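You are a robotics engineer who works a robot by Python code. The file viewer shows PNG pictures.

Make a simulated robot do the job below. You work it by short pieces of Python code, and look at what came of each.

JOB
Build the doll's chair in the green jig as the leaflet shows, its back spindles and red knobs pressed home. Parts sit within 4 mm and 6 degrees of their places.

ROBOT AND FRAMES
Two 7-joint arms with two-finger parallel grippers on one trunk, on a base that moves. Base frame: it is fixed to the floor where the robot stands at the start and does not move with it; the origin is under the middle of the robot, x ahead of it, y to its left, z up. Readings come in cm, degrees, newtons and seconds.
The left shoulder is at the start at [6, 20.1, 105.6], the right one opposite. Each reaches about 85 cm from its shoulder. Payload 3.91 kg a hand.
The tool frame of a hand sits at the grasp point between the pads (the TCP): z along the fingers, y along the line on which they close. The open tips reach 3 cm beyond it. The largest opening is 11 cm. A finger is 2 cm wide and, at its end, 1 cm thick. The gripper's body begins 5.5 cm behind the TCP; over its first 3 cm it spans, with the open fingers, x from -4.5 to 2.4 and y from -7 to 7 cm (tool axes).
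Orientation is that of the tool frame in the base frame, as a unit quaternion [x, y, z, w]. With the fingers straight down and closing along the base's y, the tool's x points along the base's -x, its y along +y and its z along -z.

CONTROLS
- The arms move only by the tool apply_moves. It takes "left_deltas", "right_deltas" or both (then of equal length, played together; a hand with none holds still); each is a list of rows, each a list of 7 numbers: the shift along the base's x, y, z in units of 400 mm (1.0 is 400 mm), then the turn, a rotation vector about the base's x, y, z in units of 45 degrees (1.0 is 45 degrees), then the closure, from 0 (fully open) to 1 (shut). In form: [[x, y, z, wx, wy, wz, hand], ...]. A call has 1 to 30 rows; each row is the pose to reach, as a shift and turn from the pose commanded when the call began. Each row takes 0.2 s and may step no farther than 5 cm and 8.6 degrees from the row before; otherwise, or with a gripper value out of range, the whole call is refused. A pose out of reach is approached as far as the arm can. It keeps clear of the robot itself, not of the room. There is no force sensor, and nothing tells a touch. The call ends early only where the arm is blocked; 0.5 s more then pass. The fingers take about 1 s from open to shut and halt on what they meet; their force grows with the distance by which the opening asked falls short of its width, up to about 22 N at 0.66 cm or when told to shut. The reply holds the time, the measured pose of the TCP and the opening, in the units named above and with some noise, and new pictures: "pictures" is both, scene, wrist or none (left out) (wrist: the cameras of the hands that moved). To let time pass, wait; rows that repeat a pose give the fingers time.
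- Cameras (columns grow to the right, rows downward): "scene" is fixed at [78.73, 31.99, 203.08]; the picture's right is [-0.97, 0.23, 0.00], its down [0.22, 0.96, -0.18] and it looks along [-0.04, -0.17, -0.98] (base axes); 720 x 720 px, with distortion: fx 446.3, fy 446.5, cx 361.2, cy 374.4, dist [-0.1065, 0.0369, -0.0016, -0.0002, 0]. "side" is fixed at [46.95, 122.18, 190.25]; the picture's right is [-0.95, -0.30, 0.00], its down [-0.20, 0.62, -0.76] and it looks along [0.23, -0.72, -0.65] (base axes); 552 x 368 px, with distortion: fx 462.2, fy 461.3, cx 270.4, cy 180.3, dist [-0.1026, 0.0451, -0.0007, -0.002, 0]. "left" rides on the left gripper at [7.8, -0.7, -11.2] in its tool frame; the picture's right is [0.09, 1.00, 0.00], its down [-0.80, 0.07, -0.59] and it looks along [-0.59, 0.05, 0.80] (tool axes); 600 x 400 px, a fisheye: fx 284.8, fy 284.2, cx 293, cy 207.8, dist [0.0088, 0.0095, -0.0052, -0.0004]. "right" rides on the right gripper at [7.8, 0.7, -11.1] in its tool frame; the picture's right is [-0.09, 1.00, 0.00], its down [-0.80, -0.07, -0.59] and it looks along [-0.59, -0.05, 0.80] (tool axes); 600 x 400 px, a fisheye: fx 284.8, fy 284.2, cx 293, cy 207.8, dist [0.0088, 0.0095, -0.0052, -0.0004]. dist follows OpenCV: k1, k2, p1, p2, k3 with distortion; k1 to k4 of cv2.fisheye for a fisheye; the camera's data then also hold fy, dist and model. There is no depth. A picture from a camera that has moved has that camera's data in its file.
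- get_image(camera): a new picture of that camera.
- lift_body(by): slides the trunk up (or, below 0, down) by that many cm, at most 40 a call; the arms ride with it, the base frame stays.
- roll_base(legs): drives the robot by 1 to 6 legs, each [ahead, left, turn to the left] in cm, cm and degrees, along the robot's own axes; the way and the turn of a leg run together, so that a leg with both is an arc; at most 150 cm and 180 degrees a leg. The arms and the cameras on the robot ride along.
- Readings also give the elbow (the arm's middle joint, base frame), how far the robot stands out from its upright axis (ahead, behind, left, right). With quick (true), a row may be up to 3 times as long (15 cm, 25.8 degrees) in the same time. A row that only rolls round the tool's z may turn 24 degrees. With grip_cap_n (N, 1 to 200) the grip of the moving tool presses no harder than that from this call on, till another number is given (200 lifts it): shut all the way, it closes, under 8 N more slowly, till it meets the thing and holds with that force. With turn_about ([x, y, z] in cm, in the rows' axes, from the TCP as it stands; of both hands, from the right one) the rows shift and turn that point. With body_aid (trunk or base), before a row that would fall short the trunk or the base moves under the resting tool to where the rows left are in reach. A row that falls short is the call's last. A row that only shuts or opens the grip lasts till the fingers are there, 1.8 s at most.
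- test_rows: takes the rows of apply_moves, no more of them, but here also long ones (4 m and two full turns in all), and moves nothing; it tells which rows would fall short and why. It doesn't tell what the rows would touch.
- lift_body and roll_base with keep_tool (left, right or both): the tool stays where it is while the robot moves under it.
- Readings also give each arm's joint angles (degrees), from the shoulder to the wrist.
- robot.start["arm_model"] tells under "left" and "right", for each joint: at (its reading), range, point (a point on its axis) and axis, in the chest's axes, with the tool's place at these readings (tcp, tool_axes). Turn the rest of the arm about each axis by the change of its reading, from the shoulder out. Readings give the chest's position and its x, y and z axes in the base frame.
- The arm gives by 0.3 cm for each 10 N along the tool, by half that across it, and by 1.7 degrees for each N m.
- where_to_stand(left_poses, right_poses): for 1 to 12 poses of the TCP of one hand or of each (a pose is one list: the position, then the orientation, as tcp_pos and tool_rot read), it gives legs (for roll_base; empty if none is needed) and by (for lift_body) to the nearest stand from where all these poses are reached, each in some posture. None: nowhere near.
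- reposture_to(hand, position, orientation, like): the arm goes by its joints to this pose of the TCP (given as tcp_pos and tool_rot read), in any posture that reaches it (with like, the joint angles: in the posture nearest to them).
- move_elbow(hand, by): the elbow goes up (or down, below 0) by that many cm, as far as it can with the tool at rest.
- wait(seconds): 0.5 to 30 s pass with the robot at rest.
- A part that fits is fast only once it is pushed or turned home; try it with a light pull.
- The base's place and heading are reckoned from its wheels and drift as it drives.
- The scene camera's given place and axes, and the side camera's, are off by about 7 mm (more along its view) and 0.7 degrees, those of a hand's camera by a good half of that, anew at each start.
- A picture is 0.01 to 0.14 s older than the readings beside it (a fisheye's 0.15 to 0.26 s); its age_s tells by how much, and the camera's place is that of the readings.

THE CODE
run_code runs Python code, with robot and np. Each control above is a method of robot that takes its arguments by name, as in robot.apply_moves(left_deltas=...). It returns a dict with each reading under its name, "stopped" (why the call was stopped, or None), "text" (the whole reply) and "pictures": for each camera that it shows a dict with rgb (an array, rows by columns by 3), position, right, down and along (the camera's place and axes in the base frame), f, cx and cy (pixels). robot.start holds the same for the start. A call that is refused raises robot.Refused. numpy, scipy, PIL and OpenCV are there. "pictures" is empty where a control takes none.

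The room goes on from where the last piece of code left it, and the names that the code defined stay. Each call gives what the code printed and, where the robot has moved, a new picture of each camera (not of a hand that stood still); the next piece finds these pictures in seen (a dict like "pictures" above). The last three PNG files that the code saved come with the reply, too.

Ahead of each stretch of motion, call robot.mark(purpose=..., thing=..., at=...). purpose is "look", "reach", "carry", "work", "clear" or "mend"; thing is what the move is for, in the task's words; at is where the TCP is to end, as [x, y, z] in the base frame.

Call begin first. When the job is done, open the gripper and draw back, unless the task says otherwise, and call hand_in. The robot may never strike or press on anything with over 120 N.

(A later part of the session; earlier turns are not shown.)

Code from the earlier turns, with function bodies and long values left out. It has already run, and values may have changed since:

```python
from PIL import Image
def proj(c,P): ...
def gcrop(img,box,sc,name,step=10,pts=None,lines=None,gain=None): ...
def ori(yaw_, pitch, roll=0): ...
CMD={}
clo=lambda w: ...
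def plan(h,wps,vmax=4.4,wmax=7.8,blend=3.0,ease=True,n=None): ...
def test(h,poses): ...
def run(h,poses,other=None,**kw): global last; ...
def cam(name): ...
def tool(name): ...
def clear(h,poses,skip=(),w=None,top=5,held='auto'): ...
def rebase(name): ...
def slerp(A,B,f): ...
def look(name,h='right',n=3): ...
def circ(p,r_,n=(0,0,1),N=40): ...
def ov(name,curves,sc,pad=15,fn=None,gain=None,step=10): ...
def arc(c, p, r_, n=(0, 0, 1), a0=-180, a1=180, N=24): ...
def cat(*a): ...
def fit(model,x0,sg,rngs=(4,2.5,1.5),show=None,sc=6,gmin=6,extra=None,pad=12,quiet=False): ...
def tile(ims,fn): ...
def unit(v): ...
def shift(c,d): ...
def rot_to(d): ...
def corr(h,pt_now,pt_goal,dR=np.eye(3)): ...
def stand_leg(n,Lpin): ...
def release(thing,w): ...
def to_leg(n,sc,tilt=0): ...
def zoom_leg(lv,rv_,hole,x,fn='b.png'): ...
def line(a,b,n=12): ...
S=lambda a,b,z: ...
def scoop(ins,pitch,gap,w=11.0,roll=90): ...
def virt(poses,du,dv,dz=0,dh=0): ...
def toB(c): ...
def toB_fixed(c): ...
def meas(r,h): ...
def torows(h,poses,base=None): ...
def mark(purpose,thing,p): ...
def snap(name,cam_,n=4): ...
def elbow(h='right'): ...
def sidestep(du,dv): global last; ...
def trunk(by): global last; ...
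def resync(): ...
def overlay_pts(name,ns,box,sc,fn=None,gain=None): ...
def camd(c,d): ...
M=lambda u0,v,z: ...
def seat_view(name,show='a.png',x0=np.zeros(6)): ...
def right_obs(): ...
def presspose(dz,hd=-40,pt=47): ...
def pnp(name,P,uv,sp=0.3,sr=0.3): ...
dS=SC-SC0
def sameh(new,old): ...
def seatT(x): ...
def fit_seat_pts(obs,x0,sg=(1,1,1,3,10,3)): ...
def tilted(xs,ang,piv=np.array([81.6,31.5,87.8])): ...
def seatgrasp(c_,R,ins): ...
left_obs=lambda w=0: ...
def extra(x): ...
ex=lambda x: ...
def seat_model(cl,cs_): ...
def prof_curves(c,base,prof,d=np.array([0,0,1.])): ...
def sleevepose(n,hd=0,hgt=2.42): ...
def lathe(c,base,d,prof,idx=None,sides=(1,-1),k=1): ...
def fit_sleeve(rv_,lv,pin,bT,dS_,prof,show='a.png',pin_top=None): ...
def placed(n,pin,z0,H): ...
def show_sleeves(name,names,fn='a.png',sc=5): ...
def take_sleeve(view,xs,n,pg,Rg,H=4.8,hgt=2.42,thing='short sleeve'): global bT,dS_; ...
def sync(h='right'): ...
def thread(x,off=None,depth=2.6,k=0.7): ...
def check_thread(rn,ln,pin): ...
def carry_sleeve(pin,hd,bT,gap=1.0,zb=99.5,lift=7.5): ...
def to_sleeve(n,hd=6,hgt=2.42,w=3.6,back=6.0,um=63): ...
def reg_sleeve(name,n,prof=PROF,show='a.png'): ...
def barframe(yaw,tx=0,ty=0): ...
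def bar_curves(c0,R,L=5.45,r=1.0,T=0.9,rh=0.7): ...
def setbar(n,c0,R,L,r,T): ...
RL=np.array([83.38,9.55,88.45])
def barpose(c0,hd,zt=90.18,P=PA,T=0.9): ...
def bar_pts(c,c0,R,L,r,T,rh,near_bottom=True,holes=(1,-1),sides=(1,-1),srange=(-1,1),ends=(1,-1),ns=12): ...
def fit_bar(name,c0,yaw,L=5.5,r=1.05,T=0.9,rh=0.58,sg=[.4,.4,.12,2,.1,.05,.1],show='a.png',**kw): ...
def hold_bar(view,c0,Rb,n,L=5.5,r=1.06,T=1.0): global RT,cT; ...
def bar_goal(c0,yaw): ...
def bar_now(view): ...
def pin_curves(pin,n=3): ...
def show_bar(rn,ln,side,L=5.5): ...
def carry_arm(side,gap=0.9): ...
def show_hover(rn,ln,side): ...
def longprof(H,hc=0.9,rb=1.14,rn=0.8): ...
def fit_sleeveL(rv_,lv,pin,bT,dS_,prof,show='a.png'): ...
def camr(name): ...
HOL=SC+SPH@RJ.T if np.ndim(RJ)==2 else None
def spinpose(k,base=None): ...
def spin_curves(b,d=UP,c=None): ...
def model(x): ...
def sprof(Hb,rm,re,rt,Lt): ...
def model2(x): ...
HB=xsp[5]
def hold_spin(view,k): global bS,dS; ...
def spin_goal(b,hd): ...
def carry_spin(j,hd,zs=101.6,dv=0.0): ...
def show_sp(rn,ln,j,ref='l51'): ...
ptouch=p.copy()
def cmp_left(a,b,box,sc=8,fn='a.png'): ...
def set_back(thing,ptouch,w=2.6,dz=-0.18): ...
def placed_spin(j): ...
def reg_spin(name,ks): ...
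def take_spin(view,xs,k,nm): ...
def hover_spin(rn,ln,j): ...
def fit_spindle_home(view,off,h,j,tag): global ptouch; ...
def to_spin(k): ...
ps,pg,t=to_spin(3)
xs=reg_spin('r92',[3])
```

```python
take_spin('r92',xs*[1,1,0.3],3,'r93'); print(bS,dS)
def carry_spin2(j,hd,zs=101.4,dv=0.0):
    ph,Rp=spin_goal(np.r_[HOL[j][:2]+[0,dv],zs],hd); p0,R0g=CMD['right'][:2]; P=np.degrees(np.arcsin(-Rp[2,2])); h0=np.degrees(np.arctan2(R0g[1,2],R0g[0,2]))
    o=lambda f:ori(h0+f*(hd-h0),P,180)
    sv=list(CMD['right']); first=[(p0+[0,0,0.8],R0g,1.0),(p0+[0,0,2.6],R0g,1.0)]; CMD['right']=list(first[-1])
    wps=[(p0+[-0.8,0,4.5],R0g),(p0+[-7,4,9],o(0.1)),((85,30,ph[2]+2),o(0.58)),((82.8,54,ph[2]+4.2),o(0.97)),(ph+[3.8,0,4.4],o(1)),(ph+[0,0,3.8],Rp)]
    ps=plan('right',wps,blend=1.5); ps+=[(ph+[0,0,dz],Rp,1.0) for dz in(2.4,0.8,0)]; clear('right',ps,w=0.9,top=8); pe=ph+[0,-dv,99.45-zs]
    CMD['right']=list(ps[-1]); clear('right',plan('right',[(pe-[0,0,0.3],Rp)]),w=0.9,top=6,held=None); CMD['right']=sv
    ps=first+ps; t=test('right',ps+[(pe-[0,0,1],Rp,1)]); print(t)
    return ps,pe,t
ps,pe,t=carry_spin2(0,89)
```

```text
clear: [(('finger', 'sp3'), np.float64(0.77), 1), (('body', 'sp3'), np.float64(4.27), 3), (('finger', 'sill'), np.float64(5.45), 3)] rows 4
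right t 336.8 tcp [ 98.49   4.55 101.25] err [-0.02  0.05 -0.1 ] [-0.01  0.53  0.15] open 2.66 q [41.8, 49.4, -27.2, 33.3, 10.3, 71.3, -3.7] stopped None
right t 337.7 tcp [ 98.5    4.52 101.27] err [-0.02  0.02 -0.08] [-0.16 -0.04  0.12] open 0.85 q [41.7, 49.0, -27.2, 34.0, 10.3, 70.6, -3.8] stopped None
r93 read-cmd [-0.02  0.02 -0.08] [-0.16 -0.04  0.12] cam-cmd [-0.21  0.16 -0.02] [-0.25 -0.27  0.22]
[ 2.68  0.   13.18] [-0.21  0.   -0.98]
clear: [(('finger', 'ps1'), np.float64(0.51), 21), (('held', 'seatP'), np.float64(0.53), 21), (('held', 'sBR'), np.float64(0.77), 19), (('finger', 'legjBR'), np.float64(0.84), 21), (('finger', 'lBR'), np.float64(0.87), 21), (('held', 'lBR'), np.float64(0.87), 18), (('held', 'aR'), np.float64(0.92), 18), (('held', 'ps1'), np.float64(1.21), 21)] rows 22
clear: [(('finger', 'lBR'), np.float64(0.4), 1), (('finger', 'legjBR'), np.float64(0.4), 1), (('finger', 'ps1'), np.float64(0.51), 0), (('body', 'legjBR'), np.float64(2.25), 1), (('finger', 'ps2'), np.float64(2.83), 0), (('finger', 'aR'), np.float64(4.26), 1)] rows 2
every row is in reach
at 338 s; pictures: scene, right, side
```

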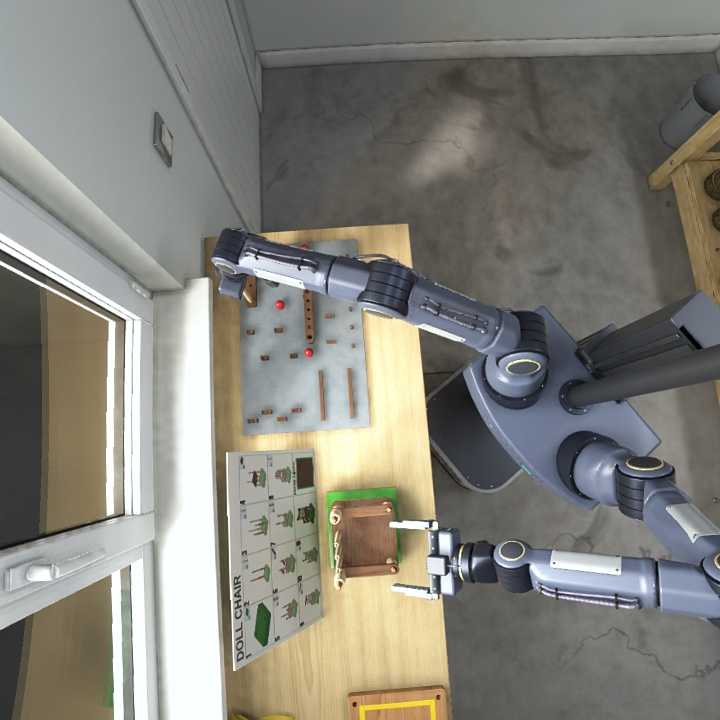

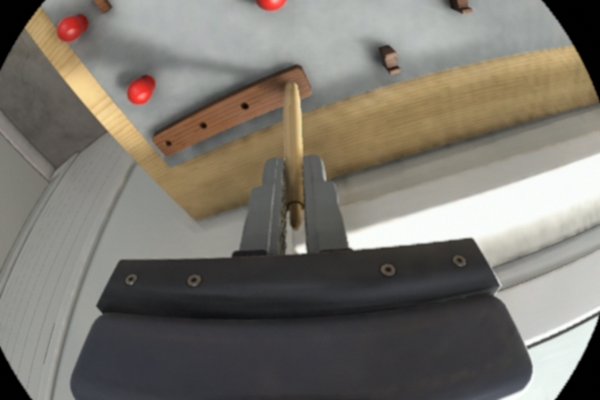

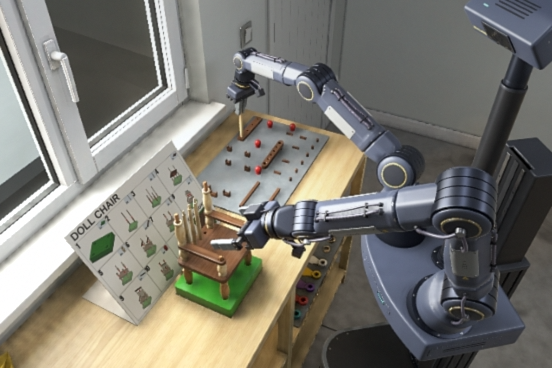

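```python
j=0; hd=89; zs=101.4
ph,Rp=spin_goal(np.r_[HOL[j][:2],zs],hd); p0,R0g=CMD['right'][:2]; P=np.degrees(np.arcsin(-Rp[2,2])); h0=np.degrees(np.arctan2(R0g[1,2],R0g[0,2])); o=lambda f:ori(h0+f*(hd-h0),P,180)
sv=list(CMD['right']); first=[(p0+[0,0,0.8],R0g,1.0),(p0+[0,0,2.6],R0g,1.0)]; CMD['right']=list(first[-1])
wps=[(p0+[-0.8,0,4.5],R0g),(p0+[-7,4,9],o(0.1)),((85,30,ph[2]+1),o(0.58)),((82.6,54,ph[2]+3.5),o(0.98)),(ph+[3.4,0,3.5],Rp)]
ps=plan('right',wps,blend=1.5); clear('right',ps,w=0.9,top=6); CMD['right']=sv; ps=first+ps; t=test('right',ps); print(t)
if 'every row' in t:
    mark('carry','back spindle',pe); run('right',ps); look('r94'); snap('l59','left',6)
    p,R=tool('r94'); b=p+R@bS; d=R@dS; print(b,b-HOL[0],d)
    cur=spin_curves(b,d)+[circ(b-0.85*d,0.25,d)]+[circ(h,0.45) for h in HOL]+[circ(h+[0,0,HB+1.35],0.2) for h in HOL[1:]]
    sameh('l59','l50'); tile([ov('r94',cur,5,gain=0.8),ov('l59',cur,4)],'a.png')
```

```text
clear: [(('finger', 'legjBR'), np.float64(1.85), 16), (('held', 'aR'), np.float64(2.03), 17), (('held', 'holder'), np.float64(2.08), 0), (('held', 'lBR'), np.float64(2.23), 16), (('finger', 'ps1'), np.float64(2.31), 17), (('held', 'sBR'), np.float64(2.31), 16)] rows 18
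every row is in reach
right t 342.8 tcp [ 81.19  61.25 118.3 ] err [-0.04  0.32 -0.05] [-0.09  0.37 -0.04] open 0.85 q [-10.4, 47.0, -2.6, 36.7, -9.2, 91.0, -46.5] stopped None
r94 read-cmd [-0.03  0.31 -0.04] [-0.09  0.37 -0.04] cam-cmd [-0.1   0.44  0.06] [-0.2   0.41 -0.06]
[ 81.08  61.44 104.91] [3.25 0.35 5.41] [0.01 0.   1.  ]
at 343 s; pictures: scene, right, side, a.png
```

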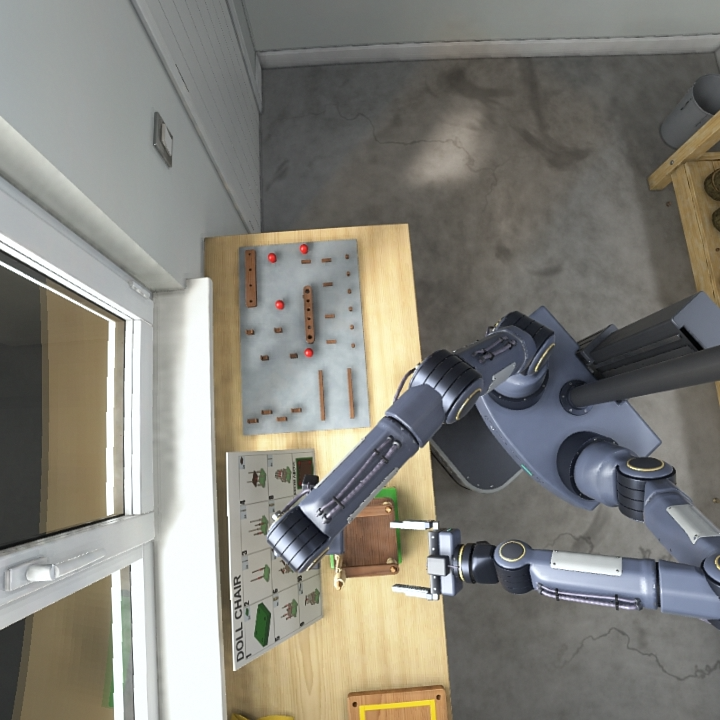

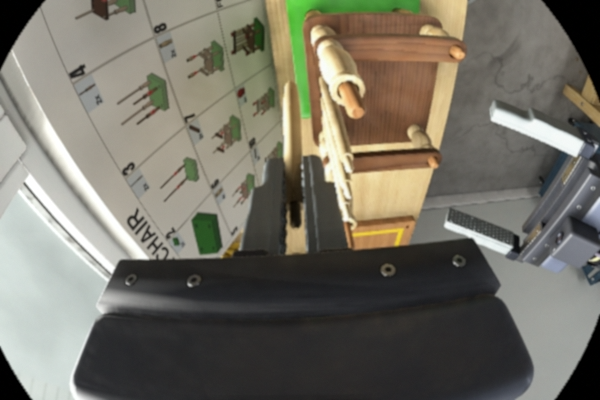

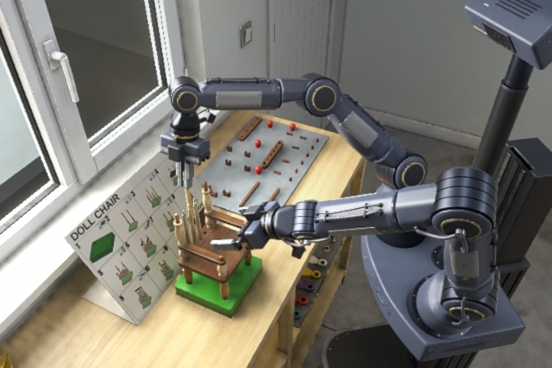

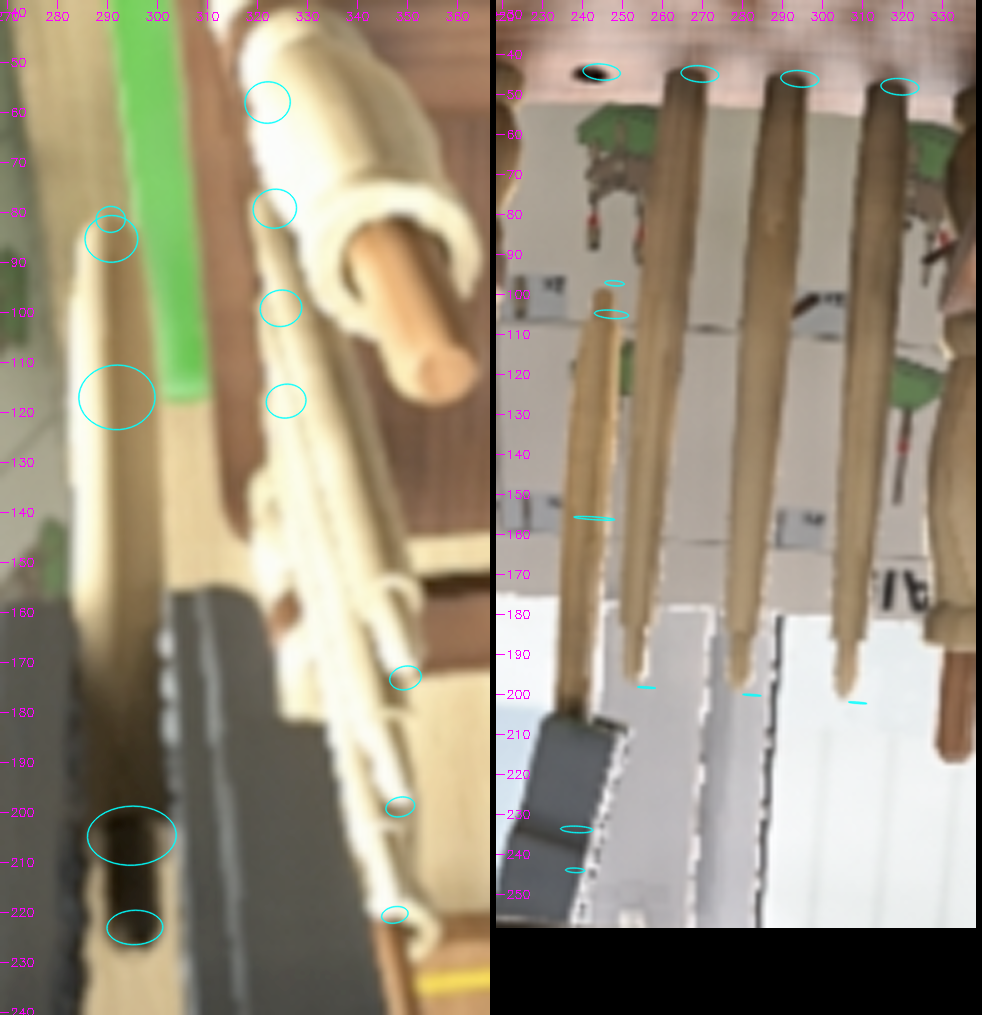

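```python
rebase('r94'); p,R,_=CMD['right']
pgo,Rgo=corr('right',b,np.r_[HOL[0][:2]+[0,0.07],101.1],rot_to(unit(d*[0.6,0.6,1])))
ps=plan('right',[(pgo+[2.2,0,3.7],Rgo),(pgo+[0,0,3.2],Rgo),(pgo,Rgo)],vmax=1.8,blend=0.7); clear('right',ps,w=0.9,top=6)
run('right',ps); hover_spin('r95','l60',0)
p,R=tool('r95'); b=p+R@bS; d=R@dS
_=ov('r95',spin_curves(b,d)+[circ(h+[0,0,HB+1.35],0.2) for h in HOL[1:]]+sum([pin_curves(n,1) for n in('FL','FR','BR')],[]),3,fn='b.png',gain=0.8)
```

```text
clear: [(('held', 'seatP'), np.float64(0.23), 4), (('finger', 'ps1'), np.float64(0.42), 3), (('held', 'sBR'), np.float64(0.84), 2), (('finger', 'legjBR'), np.float64(0.86), 4), (('finger', 'lBR'), np.float64(0.87), 4), (('held', 'lBR'), np.float64(0.95), 2)] rows 5
right t 344.8 tcp [ 78.09  60.49 114.35] err [ 0.23 -0.52 -0.2 ] [-0.25 -0.21  0.05] open 0.85 q [-11.3, 39.8, -2.7, 57.0, -9.8, 77.9, -43.8] stopped None
r95 read-cmd [ 0.25 -0.5  -0.15] [-0.25 -0.21  0.05] cam-cmd [ 0.21 -0.34 -0.03] [ 0.01 -0.14 -0.01]
shoulder [ 78.1   60.71 101.01] - hole [ 0.27 -0.38  1.51] [-0.  0.  1.]
right hole/shoulder/tip [[294.0, 82.1], [290.8, 85.3], [290.6, 81.4]]
at 345 s; pictures: scene, right, side, a.png, b.png
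```

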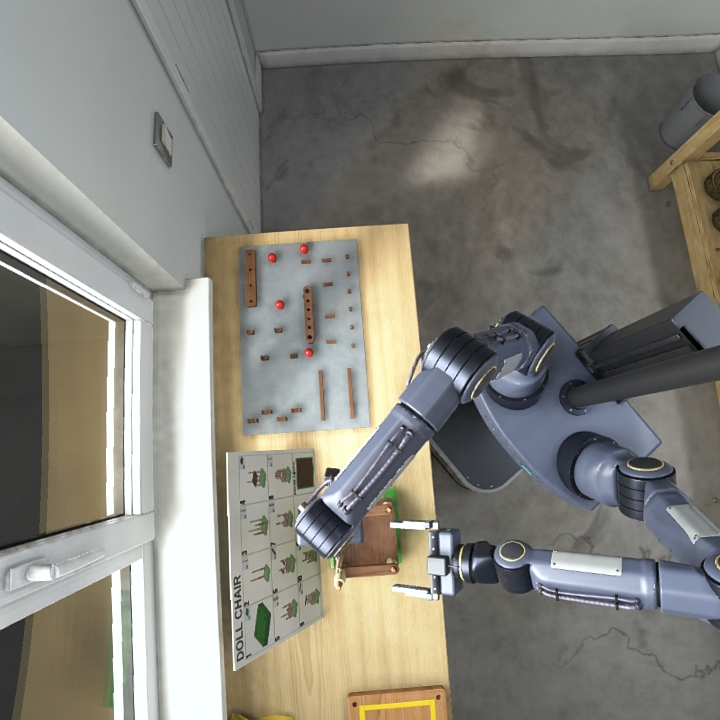

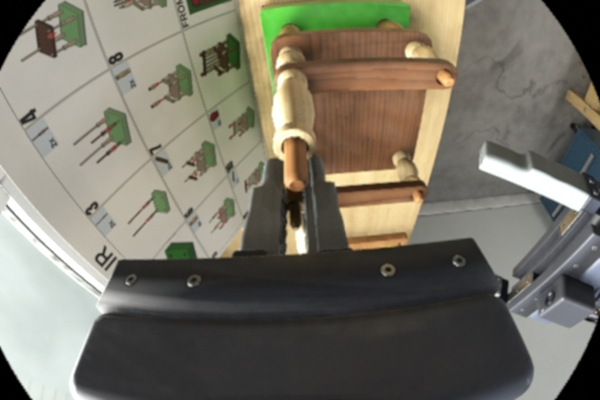

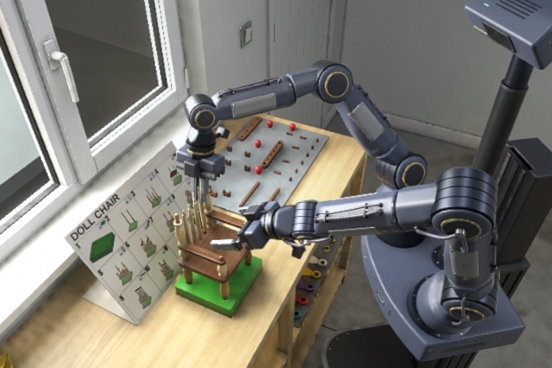

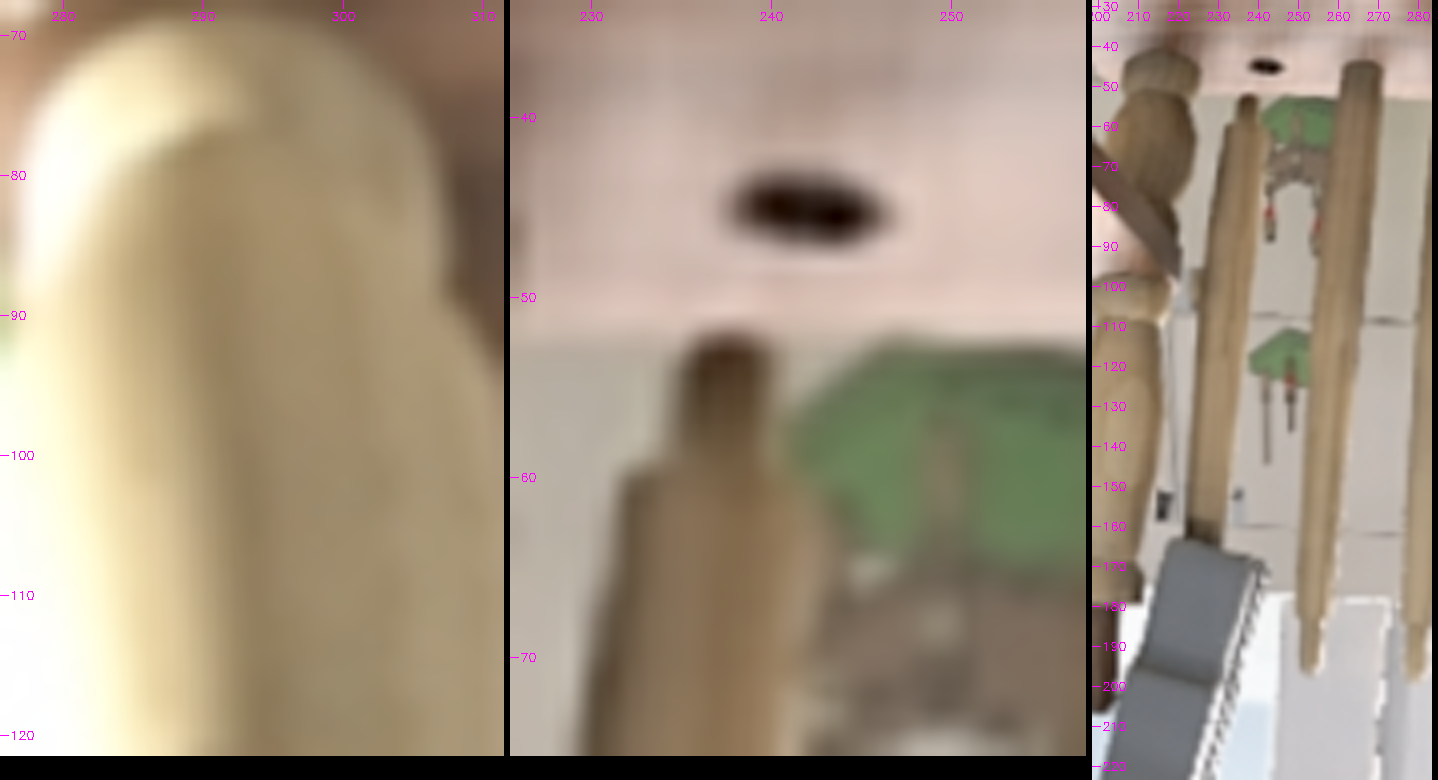

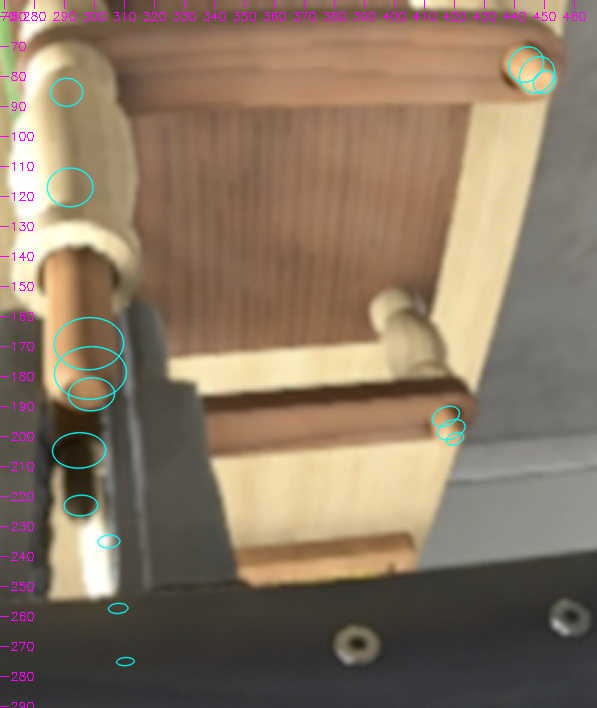

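```python
rebase('r95'); p,R,_=CMD['right']
run('right',plan('right',[(p+[-0.13,0.3,-0.35],R)],vmax=1.0)); hover_spin('r96','l61',0)
p,R=tool('r96'); b=p+R@bS; d=R@dS
_=ov('r96',spin_curves(b,d)+[circ(h+[0,0,HB+1.35],0.2) for h in HOL[1:]]+sum([pin_curves(n,1) for n in('FL','FR','BR')],[]),4,fn='b.png',gain=0.8)
```

```text
right t 346.1 tcp [ 78.1   60.79 114.12] err [ 0.14 -0.1   0.01] [-0.13 -0.04  0.03] open 0.85 q [-11.5, 40.2, -2.7, 56.9, -9.9, 77.5, -43.5] stopped None
r96 read-cmd [ 0.13 -0.12  0.02] [-0.13 -0.04  0.03] cam-cmd [-0.06  0.18 -0.06] [ 0.11 -0.09 -0.01]
shoulder [ 78.01  61.04 100.64] - hole [ 0.18 -0.05  1.14] [-0.  0.  1.]
right hole/shoulder/tip [[292.8, 80.5], [290.8, 85.3], [290.6, 81.4]]
at 347 s; pictures: scene, right, side, a.png, b.png
```

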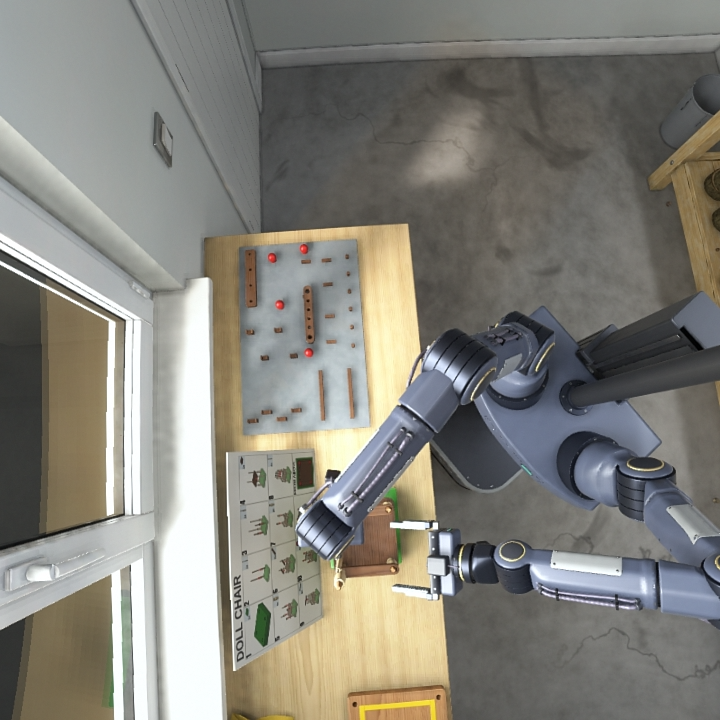

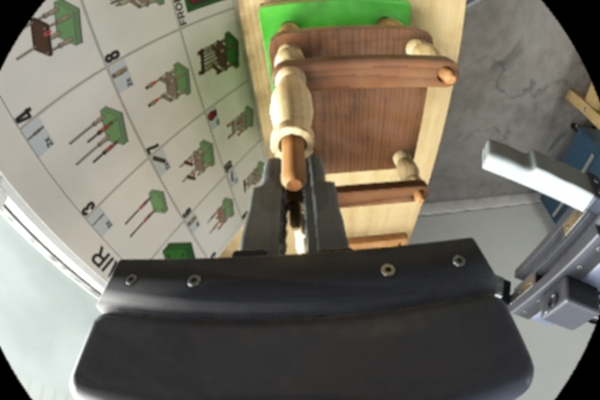

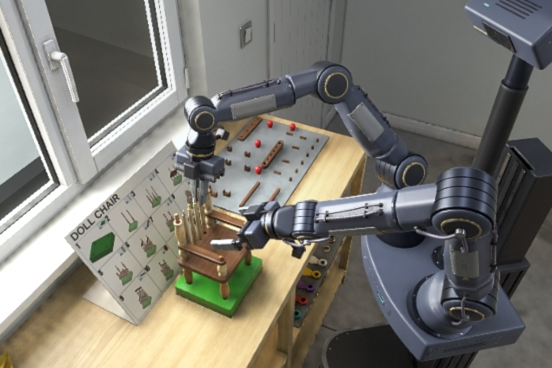

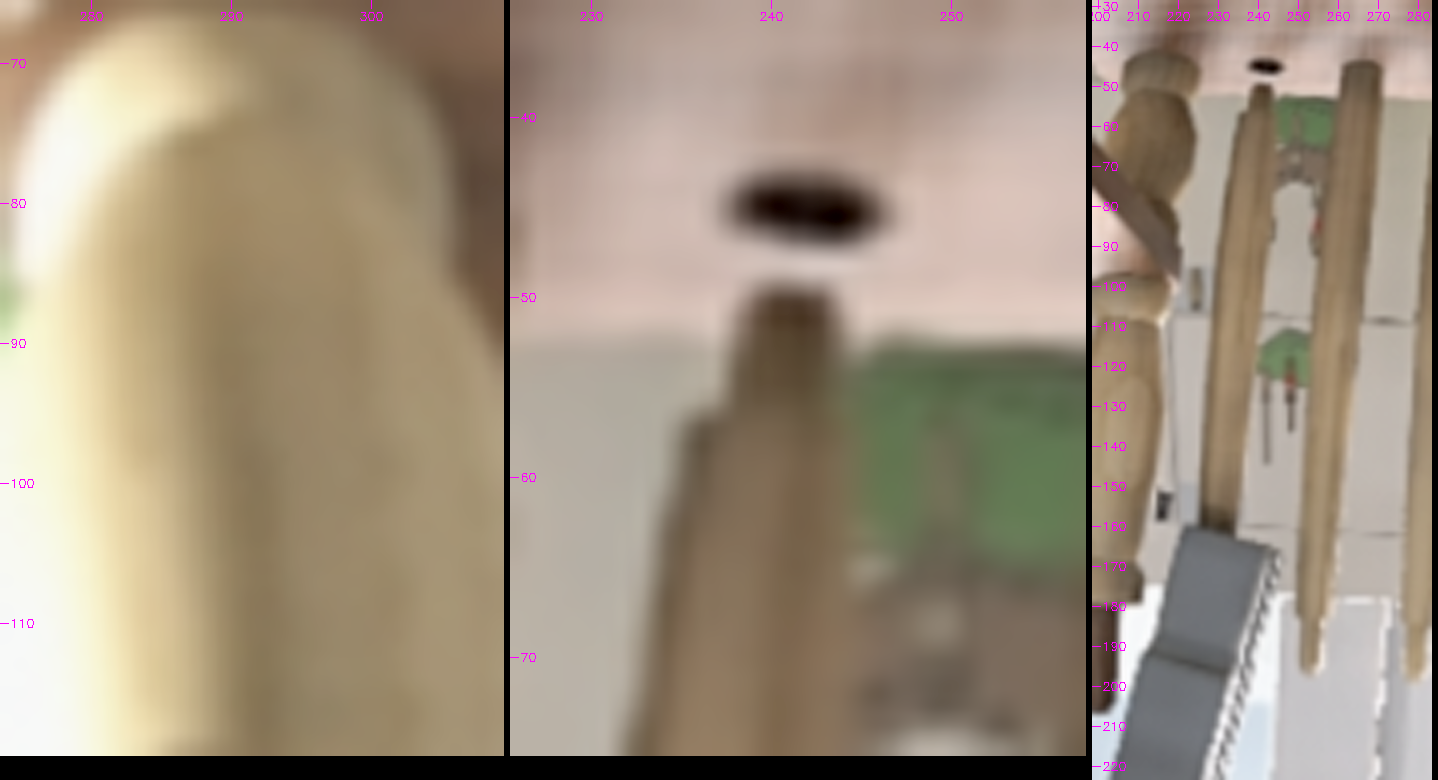

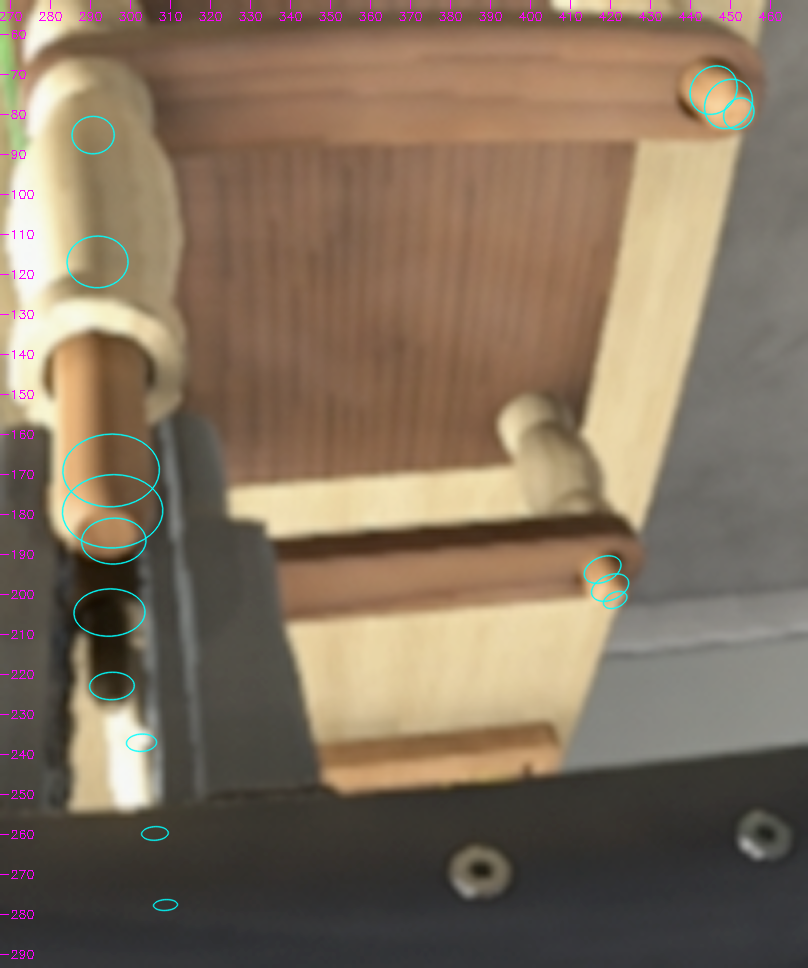

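```python
fit_spindle_home('r96',(0.13,-0.04),1.27,0,'97')
```

```text
right t 348.0 tcp [ 77.78  60.93 113.  ] err [-0.09 -0.03  0.18] [-0.12  0.03  0.02] open 0.85 q [-11.2, 40.2, -2.8, 59.1, -10.0, 75.3, -43.4] stopped None
right t 349.0 tcp [ 77.74  60.87 112.79] err [-0.12 -0.08  0.92] [ 0.13 -0.04  0.01] open 0.86 q [-11.0, 40.2, -2.7, 59.5, -9.9, 74.7, -43.5] stopped None
right t 349.9 tcp [ 77.73  60.9  113.04] err [-0.13 -0.06 -0.13] [-0.35 -0.07  0.01] open 0.85 q [-11.5, 40.3, -2.8, 58.7, -10.3, 75.8, -43.1] stopped None
r97 read-cmd [-0.11 -0.04 -0.1 ] [-0.19 -0.08  0.17] cam-cmd [-0.08  0.13  0.03] [-0.07 -0.16  0.08]
at 350 s; pictures: scene, right, side, a.png
```

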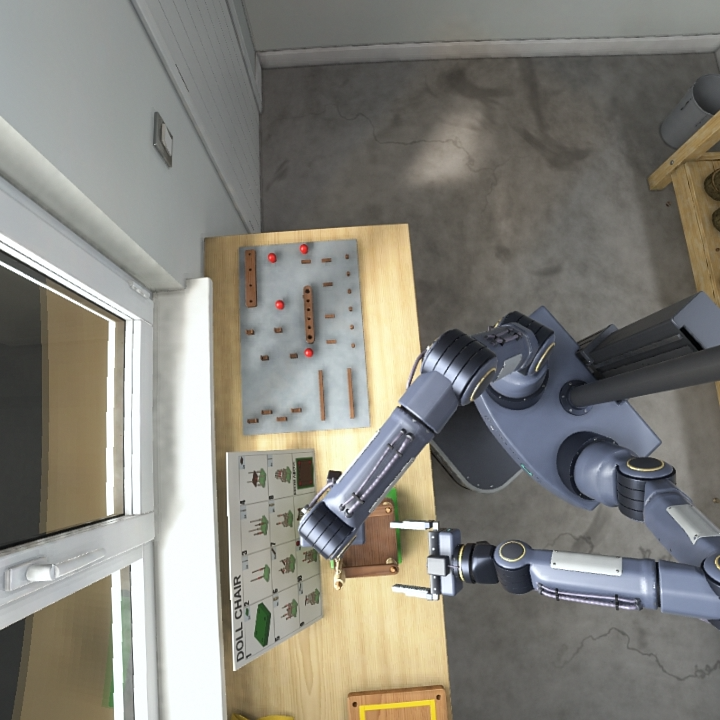

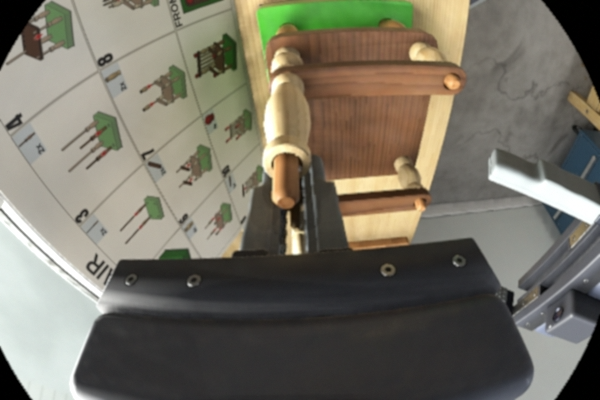

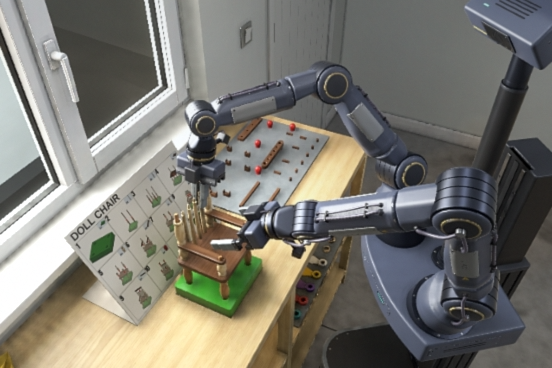

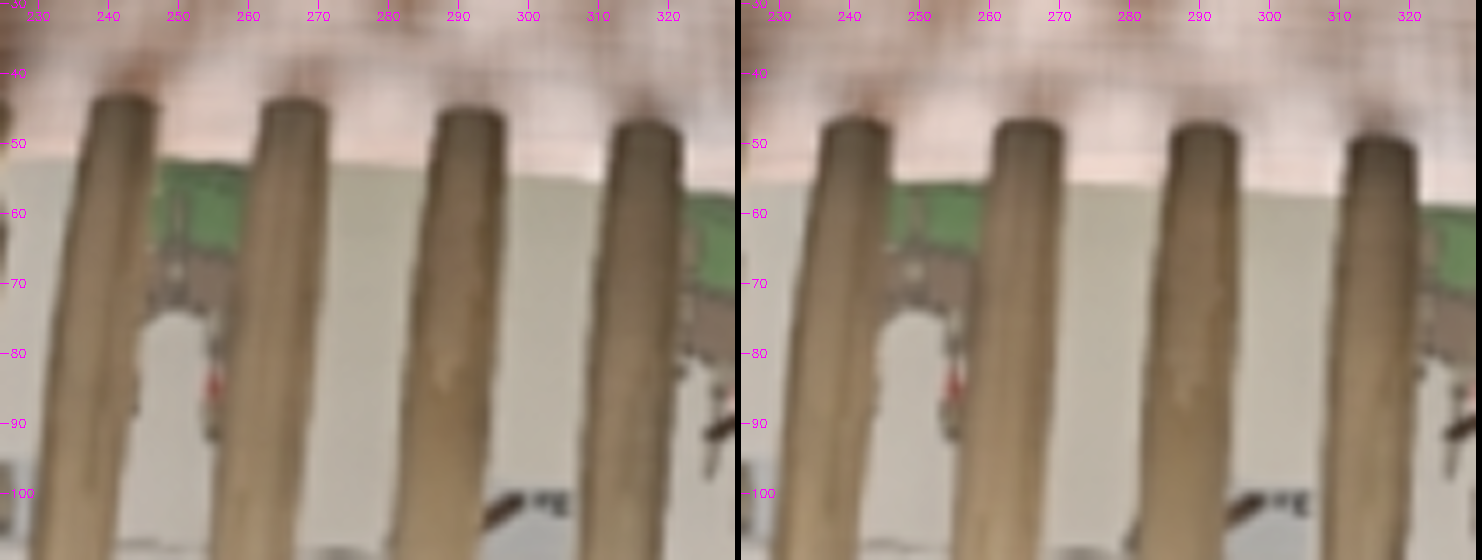

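```python
set_back('back spindle',ptouch,dz=-0.1); placed_spin(0); sync()
cur=bar_curves(RL-[0.15,0.35,0],barframe(91),6.17,1.06,1.5,0.56)
ims=[]
for nm,box in(('r57',(355,100,435,255)),('r63',(380,0,485,145))):
    c=camr(nm); ims.append(gcrop(c['rgb'],box,6,None,lines=[proj(c,k) for k in cur],gain=0.7))
tile(ims,'a.png')
ims=[]
for nm,box in(('r73',(365,120,520,170)),('r69',(215,125,410,175))):
    c=camr(nm); ims.append(gcrop(c['rgb'],box,6,None,gain=0.55))
W=max(i.shape[1] for i in ims); Image.fromarray(np.vstack([np.pad(i,((0,4),(0,W-i.shape[1]),(0,0))) for i in ims])).save('b.png')
```

```text
right t 351.0 tcp [ 77.85  60.89 112.97] err [-0.01 -0.07  0.25] [ 0.2   0.22 -0.05] open 0.85 q [-11.1, 40.2, -2.6, 59.2, -9.9, 75.1, -43.4] stopped None
right t 351.7 tcp [ 77.8   60.9  113.01] err [-0.06 -0.05  0.29] [ 0.2   0.22 -0.05] open 2.57 q [-11.1, 40.2, -2.6, 59.2, -9.8, 75.1, -43.4] stopped None
sync [-0.09  0.07  0.26] [ 0.22  0.16 -0.  ]
at 352 s; pictures: scene, right, side, a.png, b.png
```

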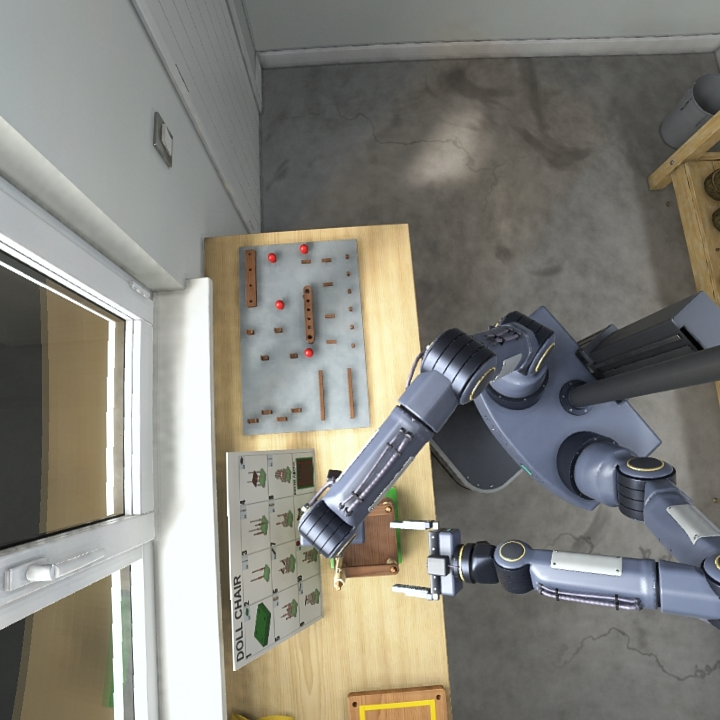

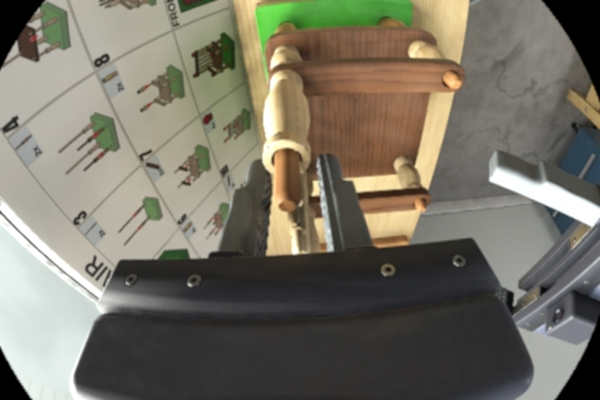

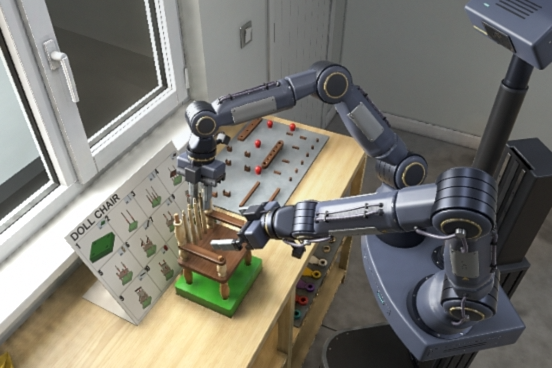

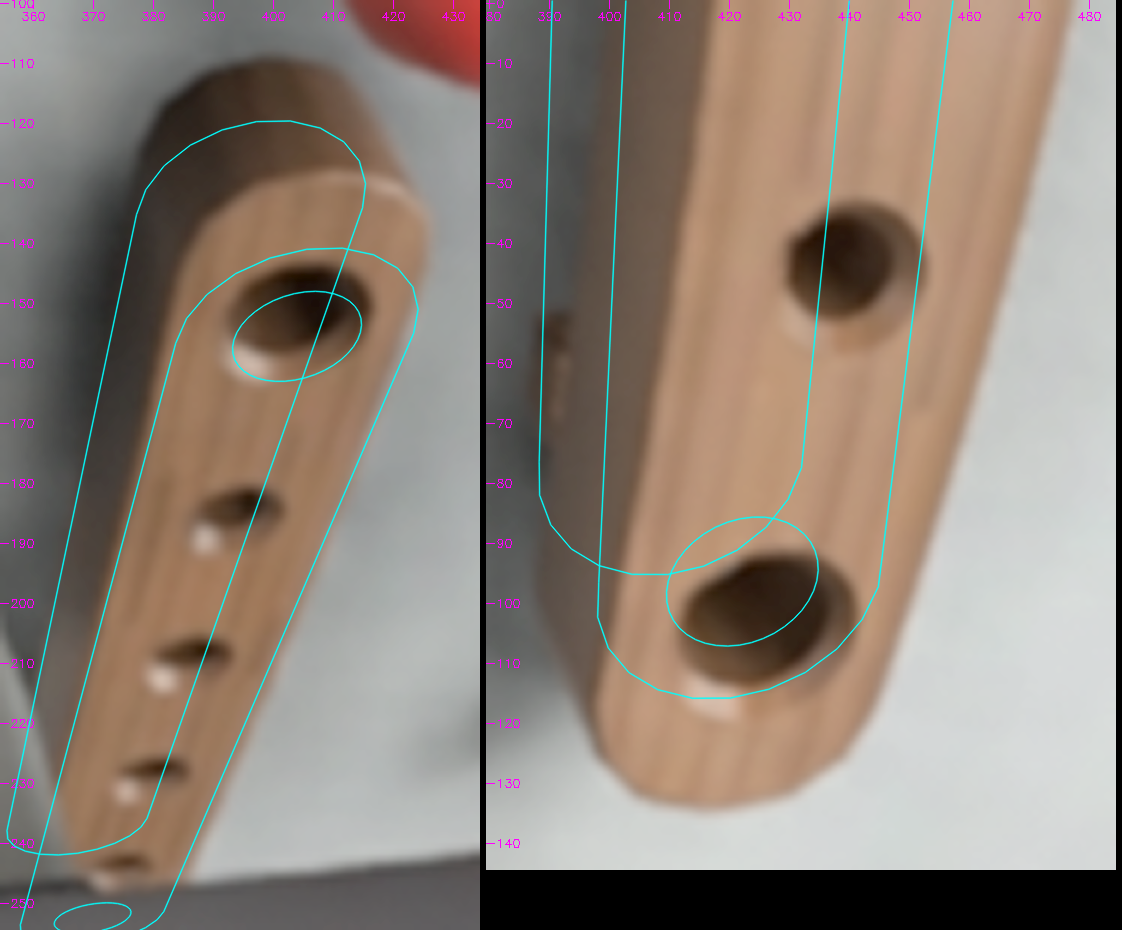

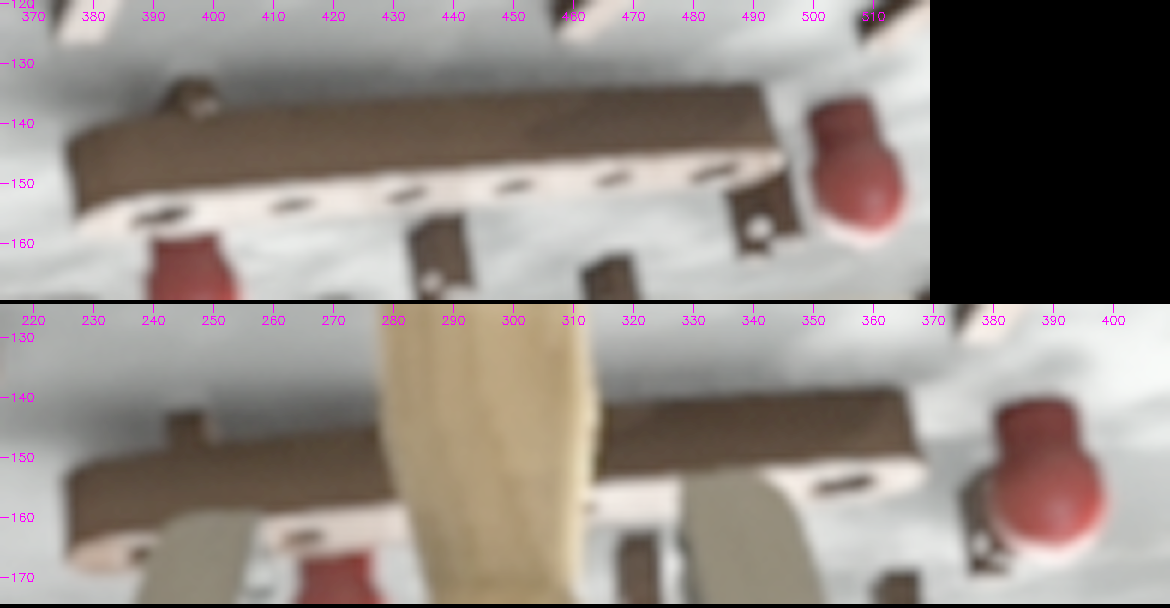

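```python
RH=[-6.16,-3.57,-1.19,1.19,3.57,6.16]
def rail_pts(c,c0,R,r,T,rh,rs,ext,holes=range(6),srange=(-1,1),ends=(1,-1),ns=10,bottom_side=True):
    out=[]; L=6.16+ext; cl=R.T@(c['position']-c0)
    for sg in(1,-1):
        zz=-T if (cl[1]*sg>r and bottom_side) else 0
        out.append(line(c0+R@[srange[0]*L,sg*r,zz],c0+R@[srange[1]*L,sg*r,zz],ns))
        if zz: out.append(line(c0+R@[srange[0]*L,sg*r,0],c0+R@[srange[1]*L,sg*r,0],ns))
    for e in ends:
        t=np.linspace(-1.0,1.0,7); P=np.c_[e*(L+r*np.cos(t)),r*np.sin(t),0*t]; Tn=np.c_[-e*np.sin(t),np.cos(t),0*t]
        if cl[0]*e>L+r: out.append(((P-[0,0,T])@R.T+c0,Tn@R.T))
        out.append((P@R.T+c0,Tn@R.T))
    for i in holes: out.append(arc(c,c0+R@[RH[i],0,-0.12],rh if i in(0,5) else rs,R[:,2],N=12 if i in(0,5) else 8))
    return cat(*out)
def model(x):
    R=barframe(x[3],0,x[4]); out=[]
    for j,(nm,kw) in enumerate((('r57',dict(holes=[2,3,4,5],srange=(-0.3,1),ends=(1,))),('r63',dict(holes=[0,1],srange=(-1,-0.4),ends=(-1,))),('r62',dict(holes=[0,1],srange=(-1,-0.4),ends=(-1,))),('r56',dict(holes=[4,5],srange=(0.3,1),ends=(1,))),('r73',dict(holes=[0,5],ends=())))):
        c=shift(camr(nm),x[10+3*j:13+3*j]); out.append((c,rail_pts(c,x[:3],R,*x[5:10],**kw)))
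    return out
xr=fit(model,[83.2,9.2,88.75,90.5,3.0,1.1,1.55,0.56,0.35,0.4]+[0]*15,[.3,.3,.3,1,1.5,.05,.2,.03,.05,.15]+[.08]*15,show='a.png',sc=4,rngs=(5,3,2,1.5))
```

```text
fit [83.13  9.31 88.72 90.33  3.07  1.06  1.47  0.54  0.33  0.53  0.04 -0.07 -0.   -0.07  0.08 -0.01  0.04  0.07  0.02  0.01 -0.03  0.03 -0.02 -0.04 -0.03] sd [0.05 0.06 0.05 0.12 0.14 0.01 0.02 0.01 0.01 0.01 0.05 0.06 0.04 0.05 0.06 0.05 0.05 0.06 0.05 0.05 0.06 0.05 0.07 0.07 0.05] [(73, 0.24), (49, 0.12), (50, 0.17), (57, 0.15), (53, 0.42)]
at 352 s; pictures: a.png
```

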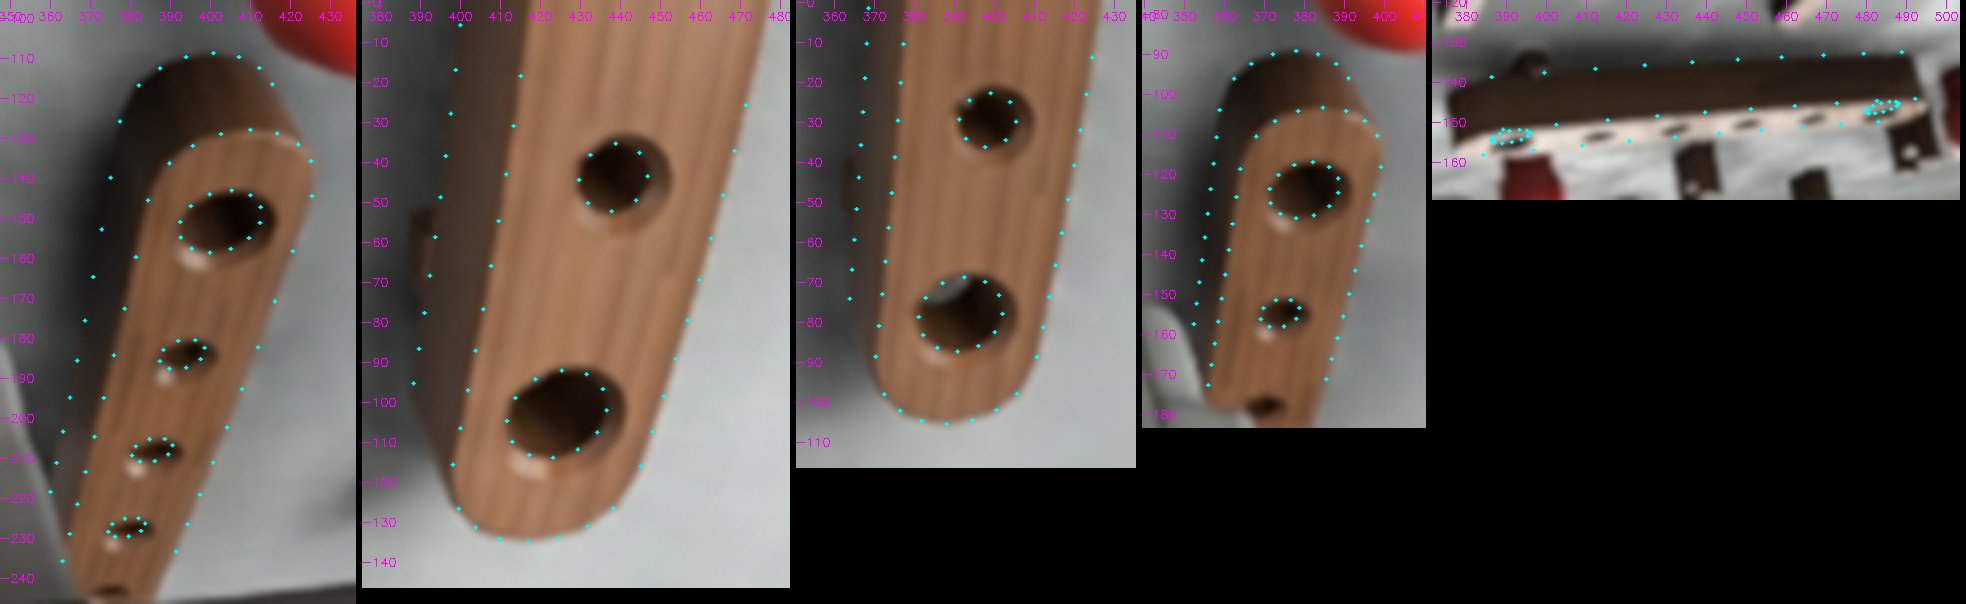

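```python
RD=tuple(xr[5:10]); Rr=barframe(xr[3],0,xr[4]); setbar('rail',xr[:3],Rr,6.7,1.06,1.5)
def railpose(c0,Rr,zt=90.25,P=70):
    R=Rr@ori(0,P,180); m=c0-0.75*Rr[:,2]; s=(zt-m[2])/-R[2,2]; return m-s*R[:,2],R
pg,Rg=railpose(xr[:3],Rr); print(pg,np.degrees(np.arcsin(-Rg[2,2]))); ph=pg-3.8*Rg[:,2]
p0,R0_,g=CMD['right']; p1=p0-0.3*R0_[:,2]+[0,0,6.6]
wps=[(p1,R0_),(p1+[1.5,-5,0.7],R0_),((81,38,114),slerp(R0_,Rg,0.5),clo(3.8)),(ph+[0,2.5,5],Rg),(ph,Rg,clo(3.8))]
ps=plan('right',wps,blend=2.0); clear('right',ps,w=2.8,top=7,held=None); clear('right',ps+[(pg,Rg,1)],w=3.8,top=7,held=None); t=test('right',ps+[(pg,Rg,1),(pg+[0,0,6],Rg,1),(np.array([77.8,63.6,119.5]),ori(90,70,180),1)]); print(t)
def fit_rail(name,x0,show='a.png',sg=[.3,.3,.12,1,0.3],**kw):
    c=cam(name)
    return fit(lambda x:[(c,rail_pts(c,x[:3],barframe(x[3],0,x[4]),*RD,**kw))],x0,sg,show=show,sc=5,rngs=(5,3,2,1.5))
if 'every row' in t:
    mark('reach','top rail',pg); run('right',ps); look('r98'); xr1=fit_rail('r98',xr[:5])
```

```text
[83.13  8.58 90.25] 73.07199457941132
clear: [(('finger', 'ps0'), np.float64(0.84), 0), (('finger', 'ps1'), np.float64(1.13), 0), (('finger', 'lBR'), np.float64(1.24), 0), (('finger', 'legjBR'), np.float64(1.28), 0), (('finger', 'rail'), np.float64(1.93), 16), (('finger', 'ps2'), np.float64(2.98), 0), (('body', 'legjBR'), np.float64(3.66), 0)] rows 17
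clear: [(('finger', 'mat'), np.float64(0.33), 17), (('finger', 'rail'), np.float64(0.84), 17), (('finger', 'bench'), np.float64(1.09), 17), (('finger', 'ps0'), np.float64(1.34), 0), (('finger', 'legjBR'), np.float64(1.53), 2), (('finger', 'ps1'), np.float64(1.57), 0), (('finger', 'lBR'), np.float64(1.58), 0)] rows 18
every row is in reach
right t 356.2 tcp [83.14  7.08 93.64] err [ 0.   -0.39 -0.25] [-0.28 -0.12 -0.24] open 3.76 q [53.6, 35.2, -11.9, 71.8, 14.1, 63.9, -124.1] stopped None
r98 read-cmd [ 0.   -0.39 -0.24] [-0.28 -0.12 -0.24] cam-cmd [-0.07 -0.27 -0.07] [ 0.01 -0.17 -0.25]
fit [83.03  9.21 88.96 90.42  2.89] sd [0.02 0.07 0.09 0.23 0.33] [(39, 0.53)]
at 357 s; pictures: scene, right, side, a.png
```

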